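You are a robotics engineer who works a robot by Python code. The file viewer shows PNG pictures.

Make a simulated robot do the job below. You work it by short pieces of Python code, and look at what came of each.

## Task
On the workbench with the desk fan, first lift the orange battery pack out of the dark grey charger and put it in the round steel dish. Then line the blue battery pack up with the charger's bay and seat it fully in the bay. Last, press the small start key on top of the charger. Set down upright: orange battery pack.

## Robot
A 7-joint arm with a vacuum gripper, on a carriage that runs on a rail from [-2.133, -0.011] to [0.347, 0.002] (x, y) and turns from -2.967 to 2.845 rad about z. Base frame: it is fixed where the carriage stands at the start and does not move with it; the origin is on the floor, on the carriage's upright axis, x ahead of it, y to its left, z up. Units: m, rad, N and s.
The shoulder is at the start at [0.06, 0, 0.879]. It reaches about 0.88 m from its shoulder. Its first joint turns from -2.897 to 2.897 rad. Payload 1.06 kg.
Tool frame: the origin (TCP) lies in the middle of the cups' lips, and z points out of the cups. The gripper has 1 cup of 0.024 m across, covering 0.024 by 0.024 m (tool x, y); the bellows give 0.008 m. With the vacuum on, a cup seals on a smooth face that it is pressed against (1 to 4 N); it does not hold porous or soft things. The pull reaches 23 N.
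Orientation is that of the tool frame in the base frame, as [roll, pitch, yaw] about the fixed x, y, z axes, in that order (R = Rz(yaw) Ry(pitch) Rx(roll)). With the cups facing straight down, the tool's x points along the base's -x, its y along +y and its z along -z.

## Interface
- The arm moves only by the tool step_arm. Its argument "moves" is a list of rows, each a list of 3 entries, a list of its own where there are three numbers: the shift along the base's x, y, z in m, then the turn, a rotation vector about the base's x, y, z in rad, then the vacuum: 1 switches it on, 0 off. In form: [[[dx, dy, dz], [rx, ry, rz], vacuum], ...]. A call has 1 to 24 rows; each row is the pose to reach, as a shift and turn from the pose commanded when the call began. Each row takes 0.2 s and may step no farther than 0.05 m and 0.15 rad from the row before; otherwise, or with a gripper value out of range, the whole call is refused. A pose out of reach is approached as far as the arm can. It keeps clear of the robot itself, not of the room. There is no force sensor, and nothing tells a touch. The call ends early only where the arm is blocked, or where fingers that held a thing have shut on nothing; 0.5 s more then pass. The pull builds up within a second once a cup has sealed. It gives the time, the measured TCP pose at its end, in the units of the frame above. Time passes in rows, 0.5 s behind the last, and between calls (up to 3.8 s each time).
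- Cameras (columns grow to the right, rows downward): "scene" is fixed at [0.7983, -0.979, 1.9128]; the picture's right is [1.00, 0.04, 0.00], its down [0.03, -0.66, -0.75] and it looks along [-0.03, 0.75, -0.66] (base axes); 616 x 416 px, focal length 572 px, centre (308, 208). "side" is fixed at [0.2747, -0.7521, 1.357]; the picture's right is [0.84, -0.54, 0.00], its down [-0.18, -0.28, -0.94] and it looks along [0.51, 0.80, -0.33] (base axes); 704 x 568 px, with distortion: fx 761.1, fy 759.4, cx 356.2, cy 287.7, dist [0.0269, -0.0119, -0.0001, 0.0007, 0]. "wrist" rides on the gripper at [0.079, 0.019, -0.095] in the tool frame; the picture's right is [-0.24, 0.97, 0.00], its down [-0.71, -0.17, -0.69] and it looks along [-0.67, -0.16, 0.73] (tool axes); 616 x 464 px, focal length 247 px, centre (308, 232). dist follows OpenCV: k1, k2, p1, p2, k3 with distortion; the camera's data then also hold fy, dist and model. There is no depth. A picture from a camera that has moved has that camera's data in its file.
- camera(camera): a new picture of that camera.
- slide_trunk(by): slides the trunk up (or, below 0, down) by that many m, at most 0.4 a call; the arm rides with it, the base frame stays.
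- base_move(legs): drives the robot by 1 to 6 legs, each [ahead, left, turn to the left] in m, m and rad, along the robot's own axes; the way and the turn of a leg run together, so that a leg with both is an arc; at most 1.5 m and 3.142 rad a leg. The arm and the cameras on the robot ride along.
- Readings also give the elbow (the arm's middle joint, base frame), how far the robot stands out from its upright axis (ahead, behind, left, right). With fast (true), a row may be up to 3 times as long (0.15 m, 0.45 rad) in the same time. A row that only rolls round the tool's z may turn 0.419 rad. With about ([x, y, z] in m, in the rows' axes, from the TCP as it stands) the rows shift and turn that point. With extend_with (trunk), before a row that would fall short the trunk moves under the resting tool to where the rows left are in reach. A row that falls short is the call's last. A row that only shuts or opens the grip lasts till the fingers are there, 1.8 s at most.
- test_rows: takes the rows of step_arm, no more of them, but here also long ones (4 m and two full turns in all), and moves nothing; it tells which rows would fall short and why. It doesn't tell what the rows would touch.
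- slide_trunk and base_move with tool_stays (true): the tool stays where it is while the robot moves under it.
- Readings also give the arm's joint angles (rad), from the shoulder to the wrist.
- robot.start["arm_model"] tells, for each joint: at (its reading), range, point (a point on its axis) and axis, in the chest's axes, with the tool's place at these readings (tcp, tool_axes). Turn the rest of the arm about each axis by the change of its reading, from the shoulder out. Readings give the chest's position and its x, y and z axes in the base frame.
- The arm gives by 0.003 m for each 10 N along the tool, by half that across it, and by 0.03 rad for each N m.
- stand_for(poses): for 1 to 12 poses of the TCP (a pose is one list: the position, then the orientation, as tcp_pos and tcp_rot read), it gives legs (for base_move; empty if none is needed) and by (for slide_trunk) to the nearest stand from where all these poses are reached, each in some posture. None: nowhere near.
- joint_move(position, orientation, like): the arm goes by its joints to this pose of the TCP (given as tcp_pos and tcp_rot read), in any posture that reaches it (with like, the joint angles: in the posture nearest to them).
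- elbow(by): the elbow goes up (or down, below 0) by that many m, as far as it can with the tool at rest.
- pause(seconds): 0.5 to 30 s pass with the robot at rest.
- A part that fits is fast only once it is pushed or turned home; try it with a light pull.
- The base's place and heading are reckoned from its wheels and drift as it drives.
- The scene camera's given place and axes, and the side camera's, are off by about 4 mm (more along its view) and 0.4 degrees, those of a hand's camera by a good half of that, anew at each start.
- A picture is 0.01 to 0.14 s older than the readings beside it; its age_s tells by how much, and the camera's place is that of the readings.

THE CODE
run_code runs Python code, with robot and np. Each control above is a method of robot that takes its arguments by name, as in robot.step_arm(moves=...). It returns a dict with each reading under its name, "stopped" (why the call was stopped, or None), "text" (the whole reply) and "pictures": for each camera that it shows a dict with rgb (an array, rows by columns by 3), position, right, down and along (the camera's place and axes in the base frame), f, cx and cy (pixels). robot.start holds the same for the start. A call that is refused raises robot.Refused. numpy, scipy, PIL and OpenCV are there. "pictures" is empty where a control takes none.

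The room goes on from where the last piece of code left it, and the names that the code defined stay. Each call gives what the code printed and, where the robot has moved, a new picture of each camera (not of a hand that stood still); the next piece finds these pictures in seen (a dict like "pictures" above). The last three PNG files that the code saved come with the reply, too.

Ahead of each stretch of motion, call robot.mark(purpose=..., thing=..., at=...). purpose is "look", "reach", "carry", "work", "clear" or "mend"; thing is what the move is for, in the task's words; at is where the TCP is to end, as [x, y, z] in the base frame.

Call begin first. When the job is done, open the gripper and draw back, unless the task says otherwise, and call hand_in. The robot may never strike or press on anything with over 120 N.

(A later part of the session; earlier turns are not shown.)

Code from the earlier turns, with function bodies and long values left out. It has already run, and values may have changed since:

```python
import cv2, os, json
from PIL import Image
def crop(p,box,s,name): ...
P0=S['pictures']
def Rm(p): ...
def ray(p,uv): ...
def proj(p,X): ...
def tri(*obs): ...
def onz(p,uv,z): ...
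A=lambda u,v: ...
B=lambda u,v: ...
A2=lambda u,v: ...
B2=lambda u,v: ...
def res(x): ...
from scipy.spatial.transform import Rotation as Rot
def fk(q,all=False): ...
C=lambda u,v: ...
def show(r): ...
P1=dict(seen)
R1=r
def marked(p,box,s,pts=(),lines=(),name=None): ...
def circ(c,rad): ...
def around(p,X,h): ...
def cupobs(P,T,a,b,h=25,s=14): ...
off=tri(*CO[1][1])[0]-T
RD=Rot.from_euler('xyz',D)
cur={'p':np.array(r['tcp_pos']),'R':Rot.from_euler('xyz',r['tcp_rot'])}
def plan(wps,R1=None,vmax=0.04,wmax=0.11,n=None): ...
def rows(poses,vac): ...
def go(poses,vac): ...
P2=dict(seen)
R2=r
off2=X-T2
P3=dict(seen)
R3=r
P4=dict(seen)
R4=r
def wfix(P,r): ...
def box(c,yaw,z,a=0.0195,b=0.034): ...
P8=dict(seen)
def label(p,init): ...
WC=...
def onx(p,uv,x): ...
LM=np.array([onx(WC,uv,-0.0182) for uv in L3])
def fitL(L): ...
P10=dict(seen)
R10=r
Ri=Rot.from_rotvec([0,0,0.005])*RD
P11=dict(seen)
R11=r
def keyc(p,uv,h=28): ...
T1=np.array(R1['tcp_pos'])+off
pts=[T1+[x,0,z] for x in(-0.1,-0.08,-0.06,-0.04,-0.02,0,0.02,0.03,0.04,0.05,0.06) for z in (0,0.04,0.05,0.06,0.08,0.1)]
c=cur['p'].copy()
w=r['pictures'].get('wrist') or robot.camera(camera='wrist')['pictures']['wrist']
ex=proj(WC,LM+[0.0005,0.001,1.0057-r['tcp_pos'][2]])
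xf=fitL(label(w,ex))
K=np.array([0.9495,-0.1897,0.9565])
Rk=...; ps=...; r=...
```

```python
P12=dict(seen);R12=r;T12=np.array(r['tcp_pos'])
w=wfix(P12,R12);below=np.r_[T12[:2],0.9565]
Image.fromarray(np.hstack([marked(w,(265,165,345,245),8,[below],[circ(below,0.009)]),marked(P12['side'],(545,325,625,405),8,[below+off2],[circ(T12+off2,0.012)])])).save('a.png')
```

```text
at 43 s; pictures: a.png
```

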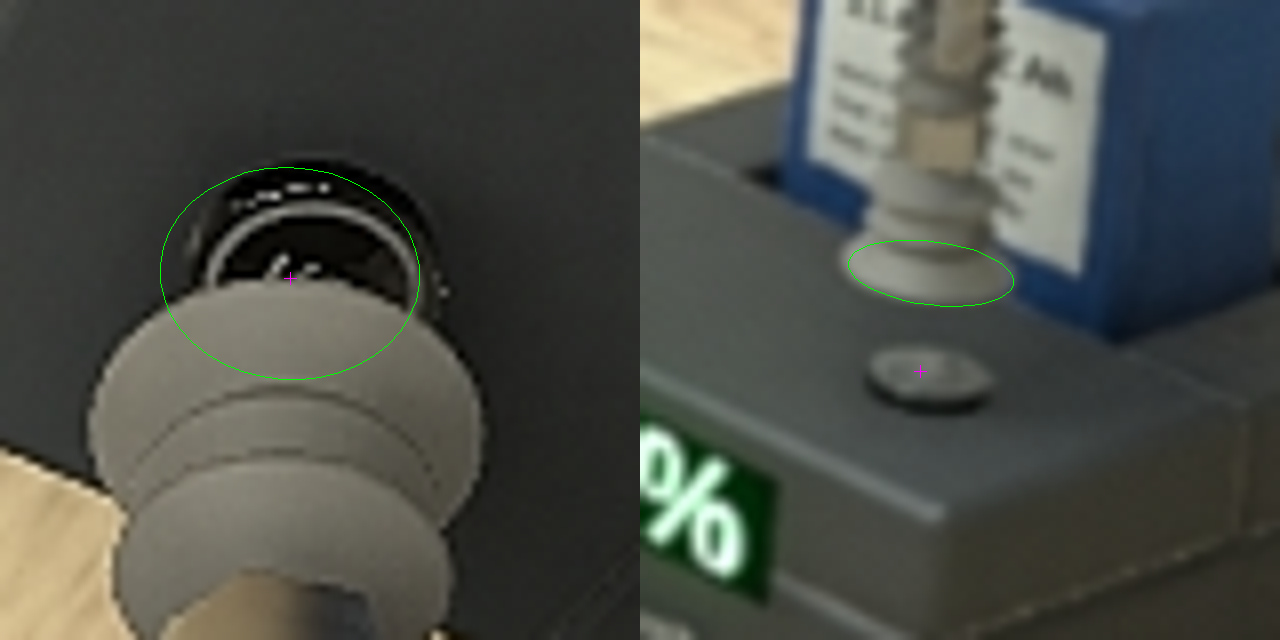

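```python
c=cur['p'].copy()+[0.001,0,0]
robot.mark(purpose="work",thing="start key",at=[float(c[0]),float(c[1]),0.952])
r=go([(np.array([c[0],c[1],z]),Rk) for z in (0.967,0.960,0.955,0.9515,0.9485)],0)
```

```text
cmd [ 0.9505 -0.1897  0.9485]
clock: 43.9
tcp_pos: [0.9495, -0.1893, 0.949]
tcp_rot: [3.141, 0.003, 2.344]
joint angles: [0.637, 1.042, -0.442, 1.222, 0.461, 0.972, 0.168]
elbow: [0.6946, -0.0201, 1.3144]
joints allow a turn about the tool's z of: [3.142, -3.84]
trunk travel left (down, up): [-0.584, 0.006]
robot x, y, heading: [0.343, 0.0018, 0.514]
stands out: [0.488, 2.405, 1.411, 0.519]
chest position: [0.3414, 0.0017, 1.1768]
chest axes: [[0.8714, 0.4906, 0.0001], [-0.4906, 0.8714, -0.0001], [-0.0001, 0.0, 1.0]] 
stopped: None
at 44 s; pictures: scene, wrist, side
```

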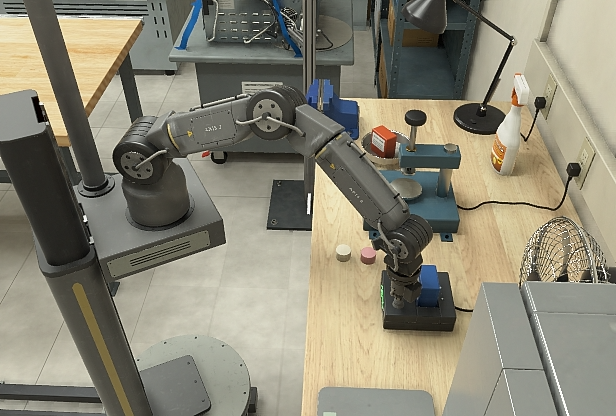

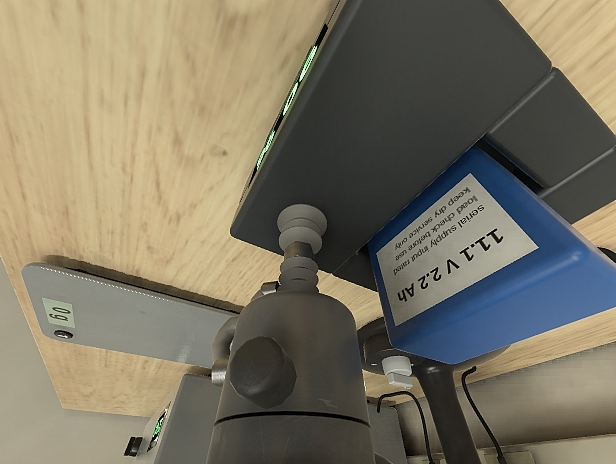

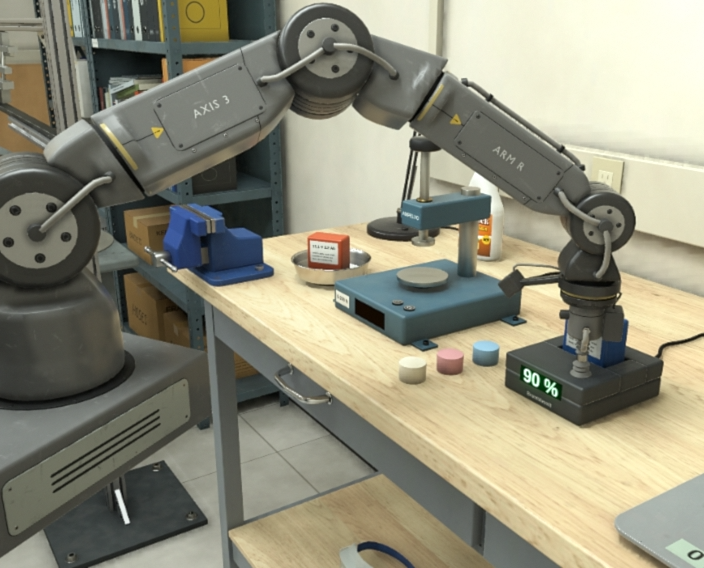

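```python
P13=dict(seen);R13=r
def lip(p):
    g=p['rgb'][:,296:306].astype(float).mean((1,2));seg=g[195:220];d=np.diff(seg);k=np.argmax(d)
    v=195+1+(np.arange(k-1,k+2)*d[k-1:k+2].clip(0)).sum()/d[k-1:k+2].clip(0).sum();return v
zs=np.linspace(0,0.012,13);vs=np.array([proj(WC,circ([0,0,z],0.012))[:,1].min() for z in zs])
v0=lip(P8['wrist']);print(v0,vs.round(1))
comp=lambda P:np.interp(lip(P['wrist'])-v0,vs-vs[0],zs)
print(lip(P13['wrist']),comp(P13))
Image.fromarray(np.vstack([np.hstack([marked(P['wrist'],(255,185,355,295),6),marked(P['side'],(510,315,640,425),6)]) for P in (P12,P13)])).save('a.png')
```

```text
200.16974317817014 [199.7 201.  202.2 203.5 204.8 206.1 207.5 208.8 210.2 211.6 213.  214.4
 215.9]
204.3291236127057 0.0032709321610749896
at 44 s; pictures: a.png
```

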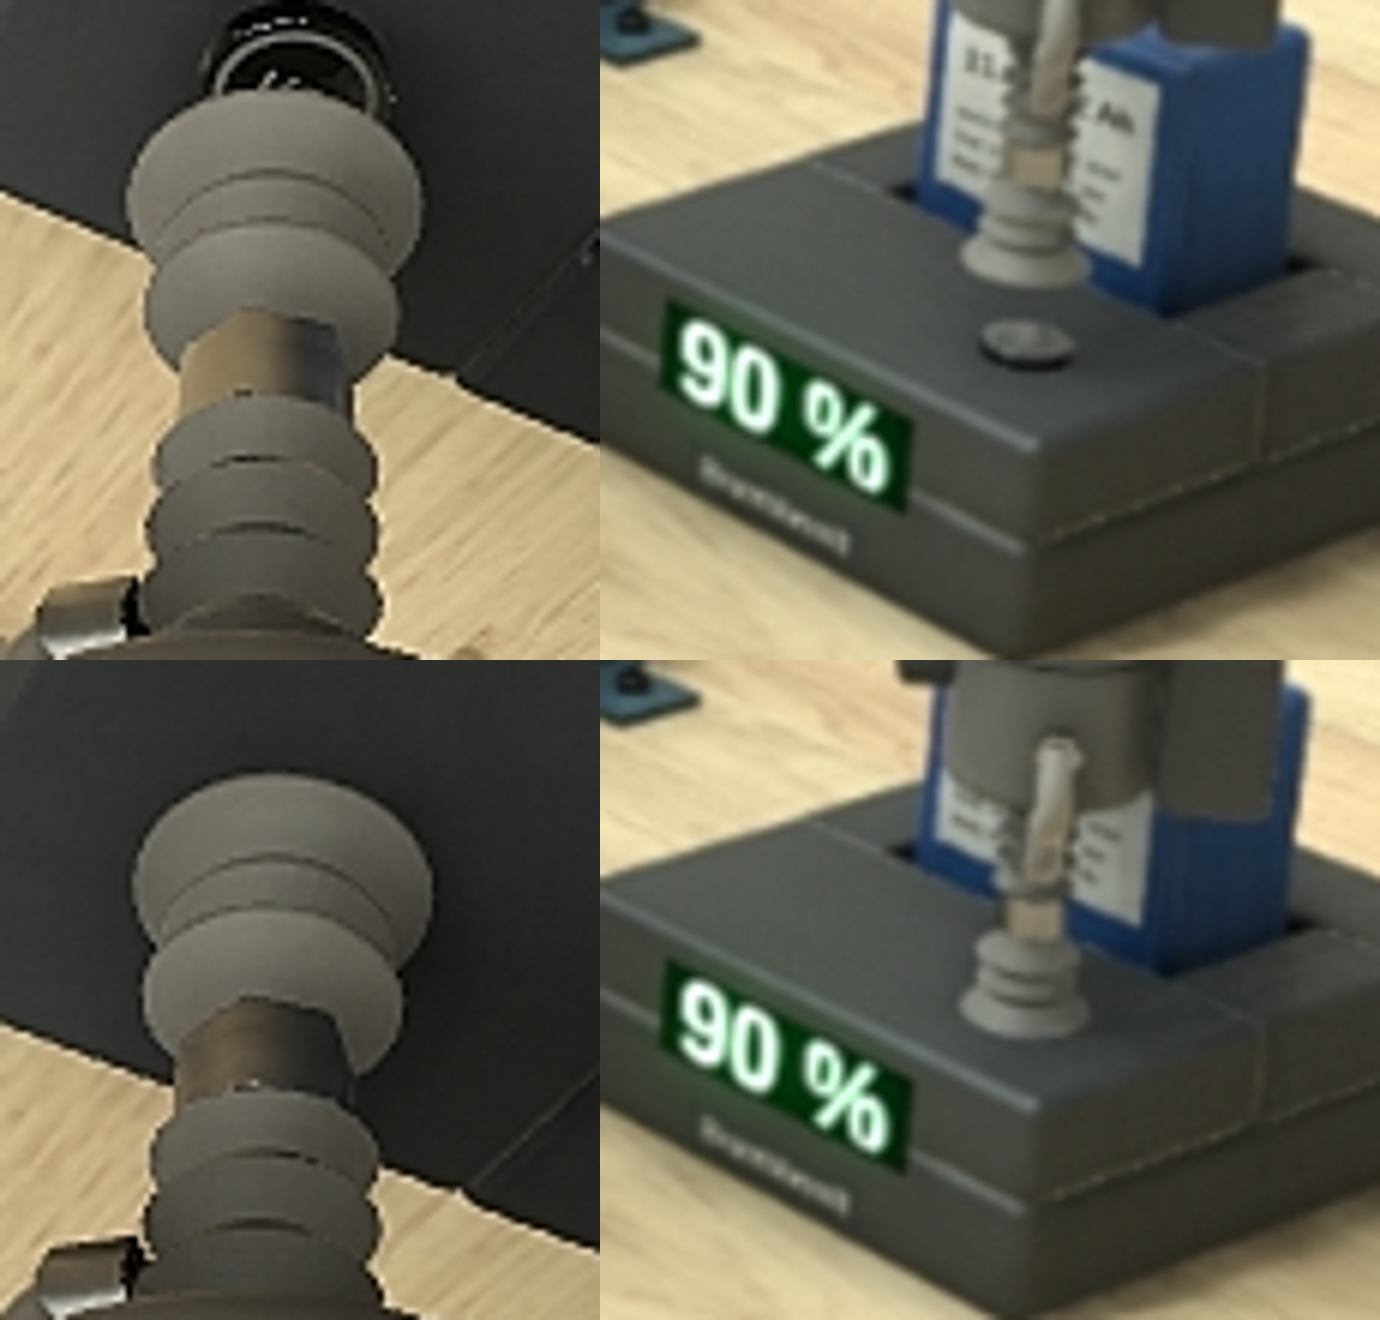

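```python
robot.mark(purpose="work",thing="start key",at=[float(c[0]),float(c[1]),0.943])
r=go([(np.array([c[0],c[1],z]),Rk) for z in (0.9455,0.9425,0.9405)],0)
```

```text
cmd [ 0.9505 -0.1897  0.9405]
clock: 44.6
tcp_pos: [0.9507, -0.1887, 0.9443]
tcp_rot: [3.141, 0.003, 2.344]
joint angles: [0.639, 1.054, -0.438, 1.215, 0.463, 0.967, 0.169]
elbow: [0.6933, -0.0208, 1.3101]
joints allow a turn about the tool's z of: [3.142, -3.84]
trunk travel left (down, up): [-0.584, 0.006]
robot x, y, heading: [0.343, 0.0018, 0.514]
stands out: [0.488, 2.405, 1.411, 0.52]
chest position: [0.3412, 0.0018, 1.1769]
chest axes: [[0.8714, 0.4906, 0.0002], [-0.4906, 0.8714, -0.0003], [-0.0003, 0.0001, 1.0]] 
stopped: None
at 45 s; pictures: scene, wrist, side
```

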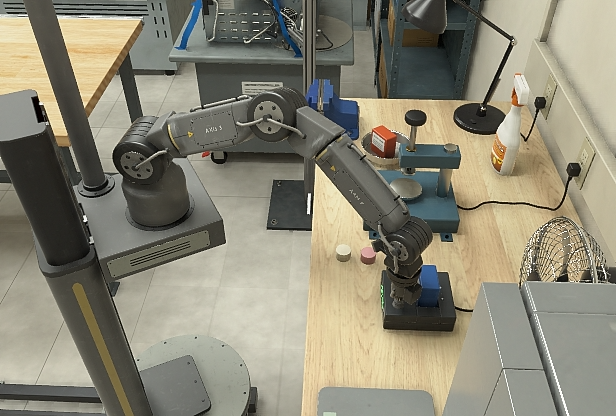

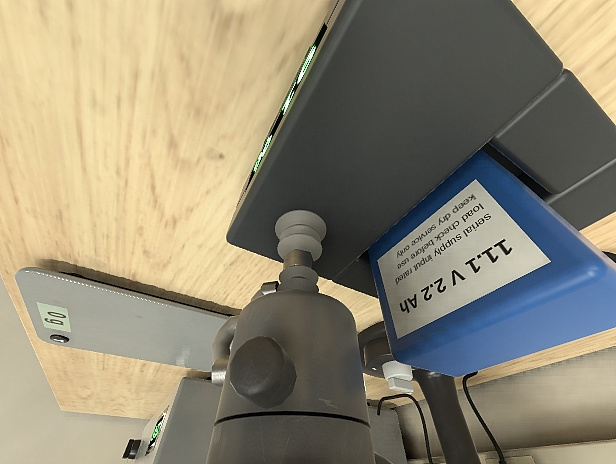

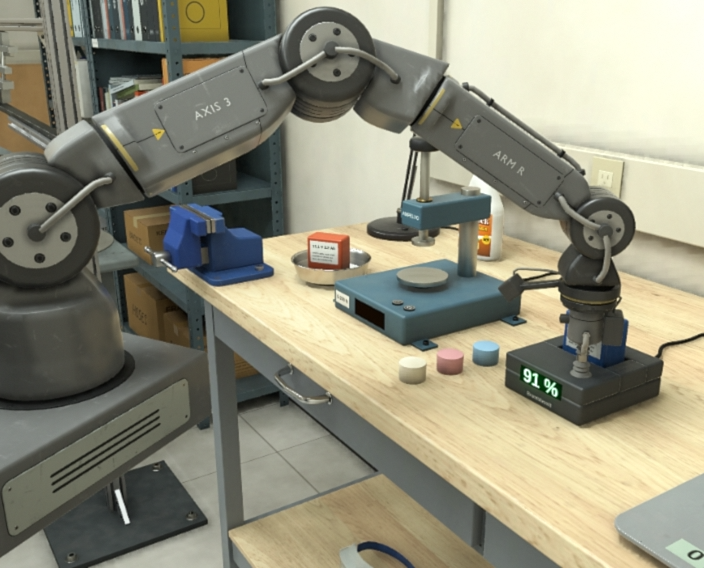

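```python
c=cur['p'].copy();E=np.array([0.86,-0.18,1.10])
robot.mark(purpose="clear",thing="start key",at=[float(a) for a in E])
r=go(plan([c+[0,0,0.03],c+[-0.025,0.002,0.085],E]),0)
P14={n:robot.camera(camera=n)['pictures'][n] for n in('scene','side')}
Image.fromarray(np.hstack([marked(P14['side'],(500,280,670,430),4),marked(P14['side'],(280,205,380,305),6)])).save('a.png')
Image.fromarray(np.hstack([marked(P['scene'],(290,60,616,416),2) for P in (P0,P14)])).save('b.png')
```

```text
cmd [ 0.86 -0.18  1.1 ]
clock: 46.5
tcp_pos: [0.8581, -0.1819, 1.1003]
tcp_rot: [3.141, 0.003, 2.344]
joint angles: [0.541, 0.569, -0.545, 1.607, 0.325, 1.056, 0.134]
elbow: [0.6, 0.007, 1.4364]
joints allow a turn about the tool's z of: [3.316, -4.014]
trunk travel left (down, up): [-0.584, 0.006]
robot x, y, heading: [0.343, 0.0018, 0.514]
stands out: [0.41, 2.406, 1.411, 0.466]
chest position: [0.3415, 0.0017, 1.1768]
chest axes: [[0.8714, 0.4906, 0.0], [-0.4906, 0.8714, 0.0], [0.0, 0.0, 1.0]] 
stopped: None
at 46 s; pictures: scene, wrist, side, a.png, b.png
```

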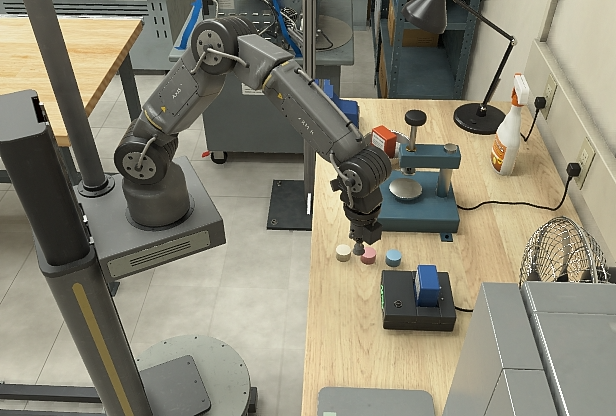

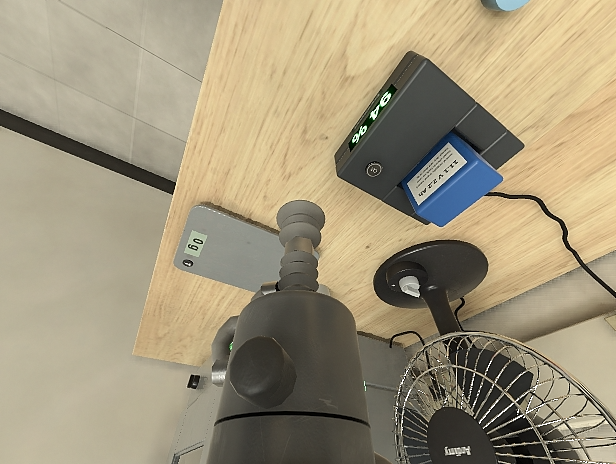

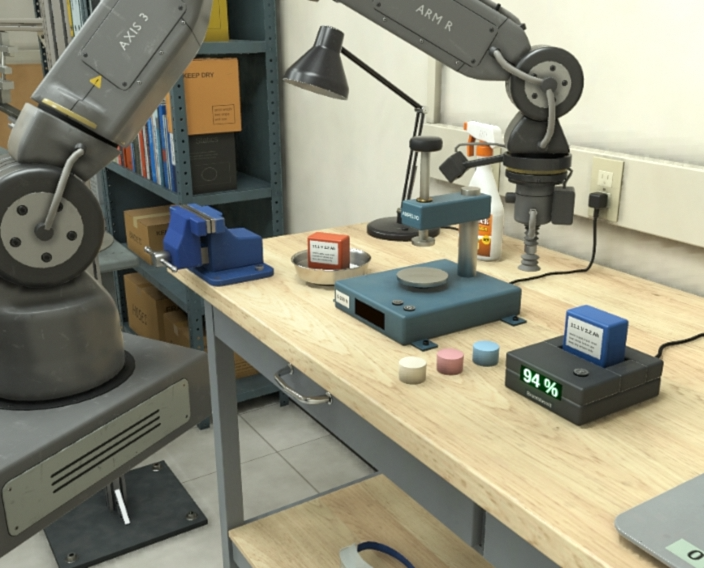

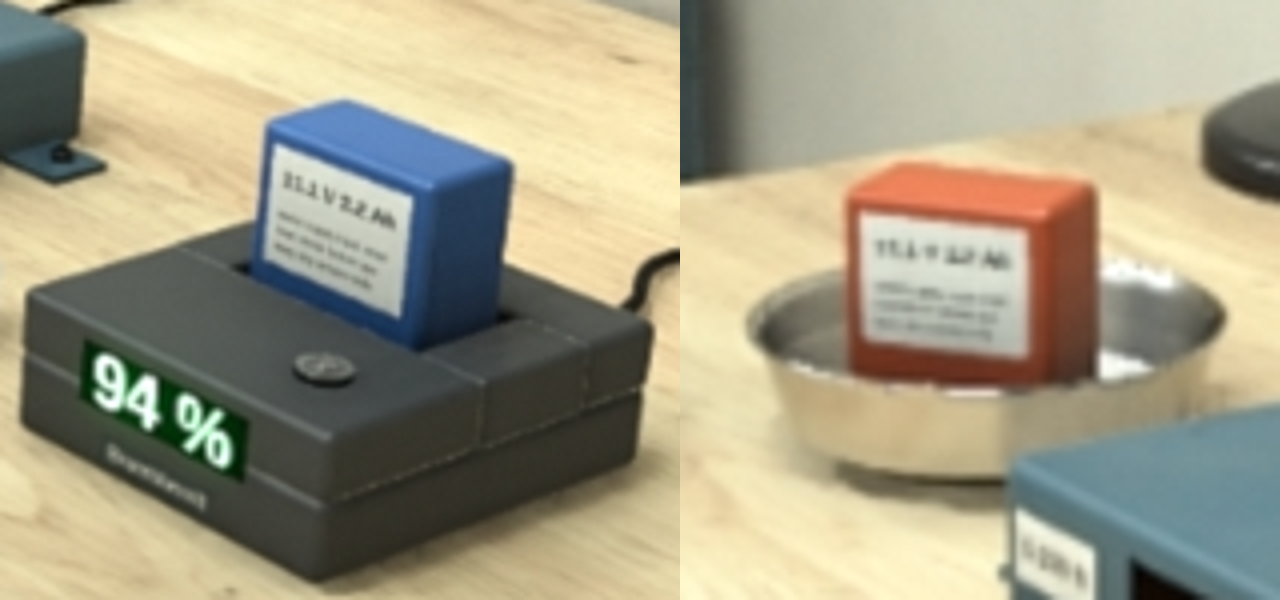

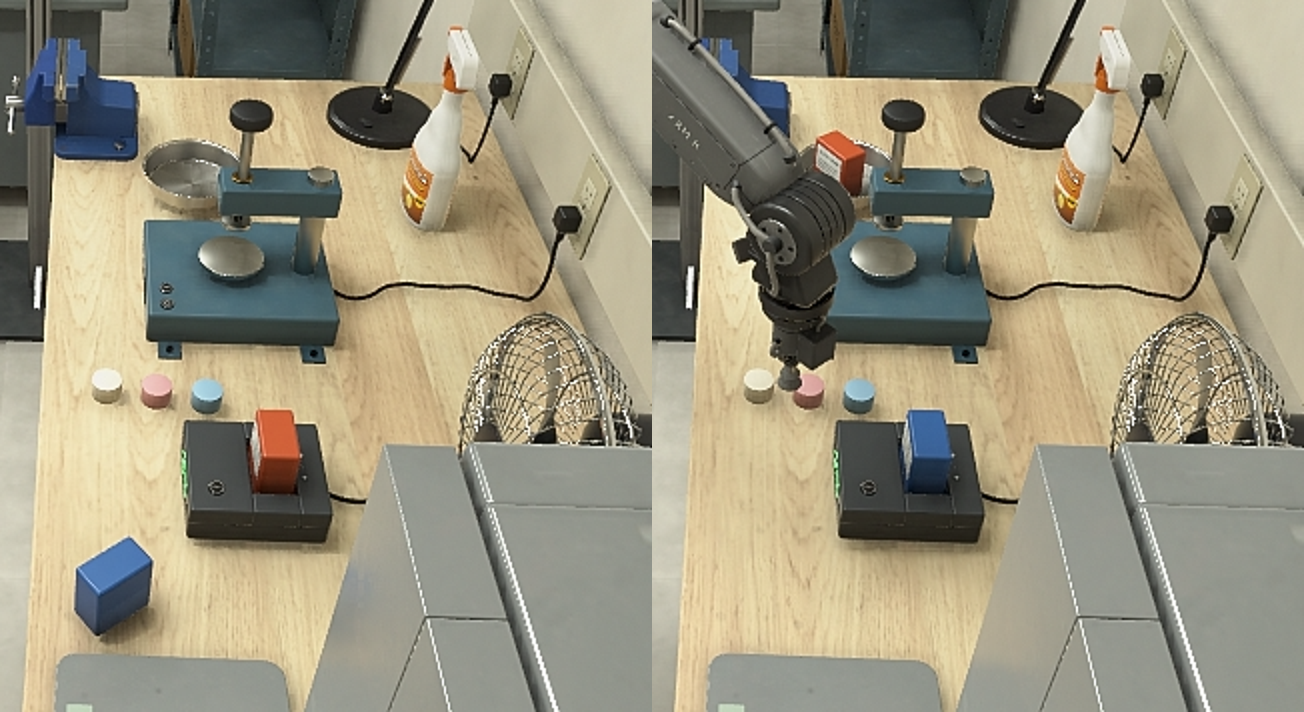

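Request:
hand_in()

```text
Handed in.
```

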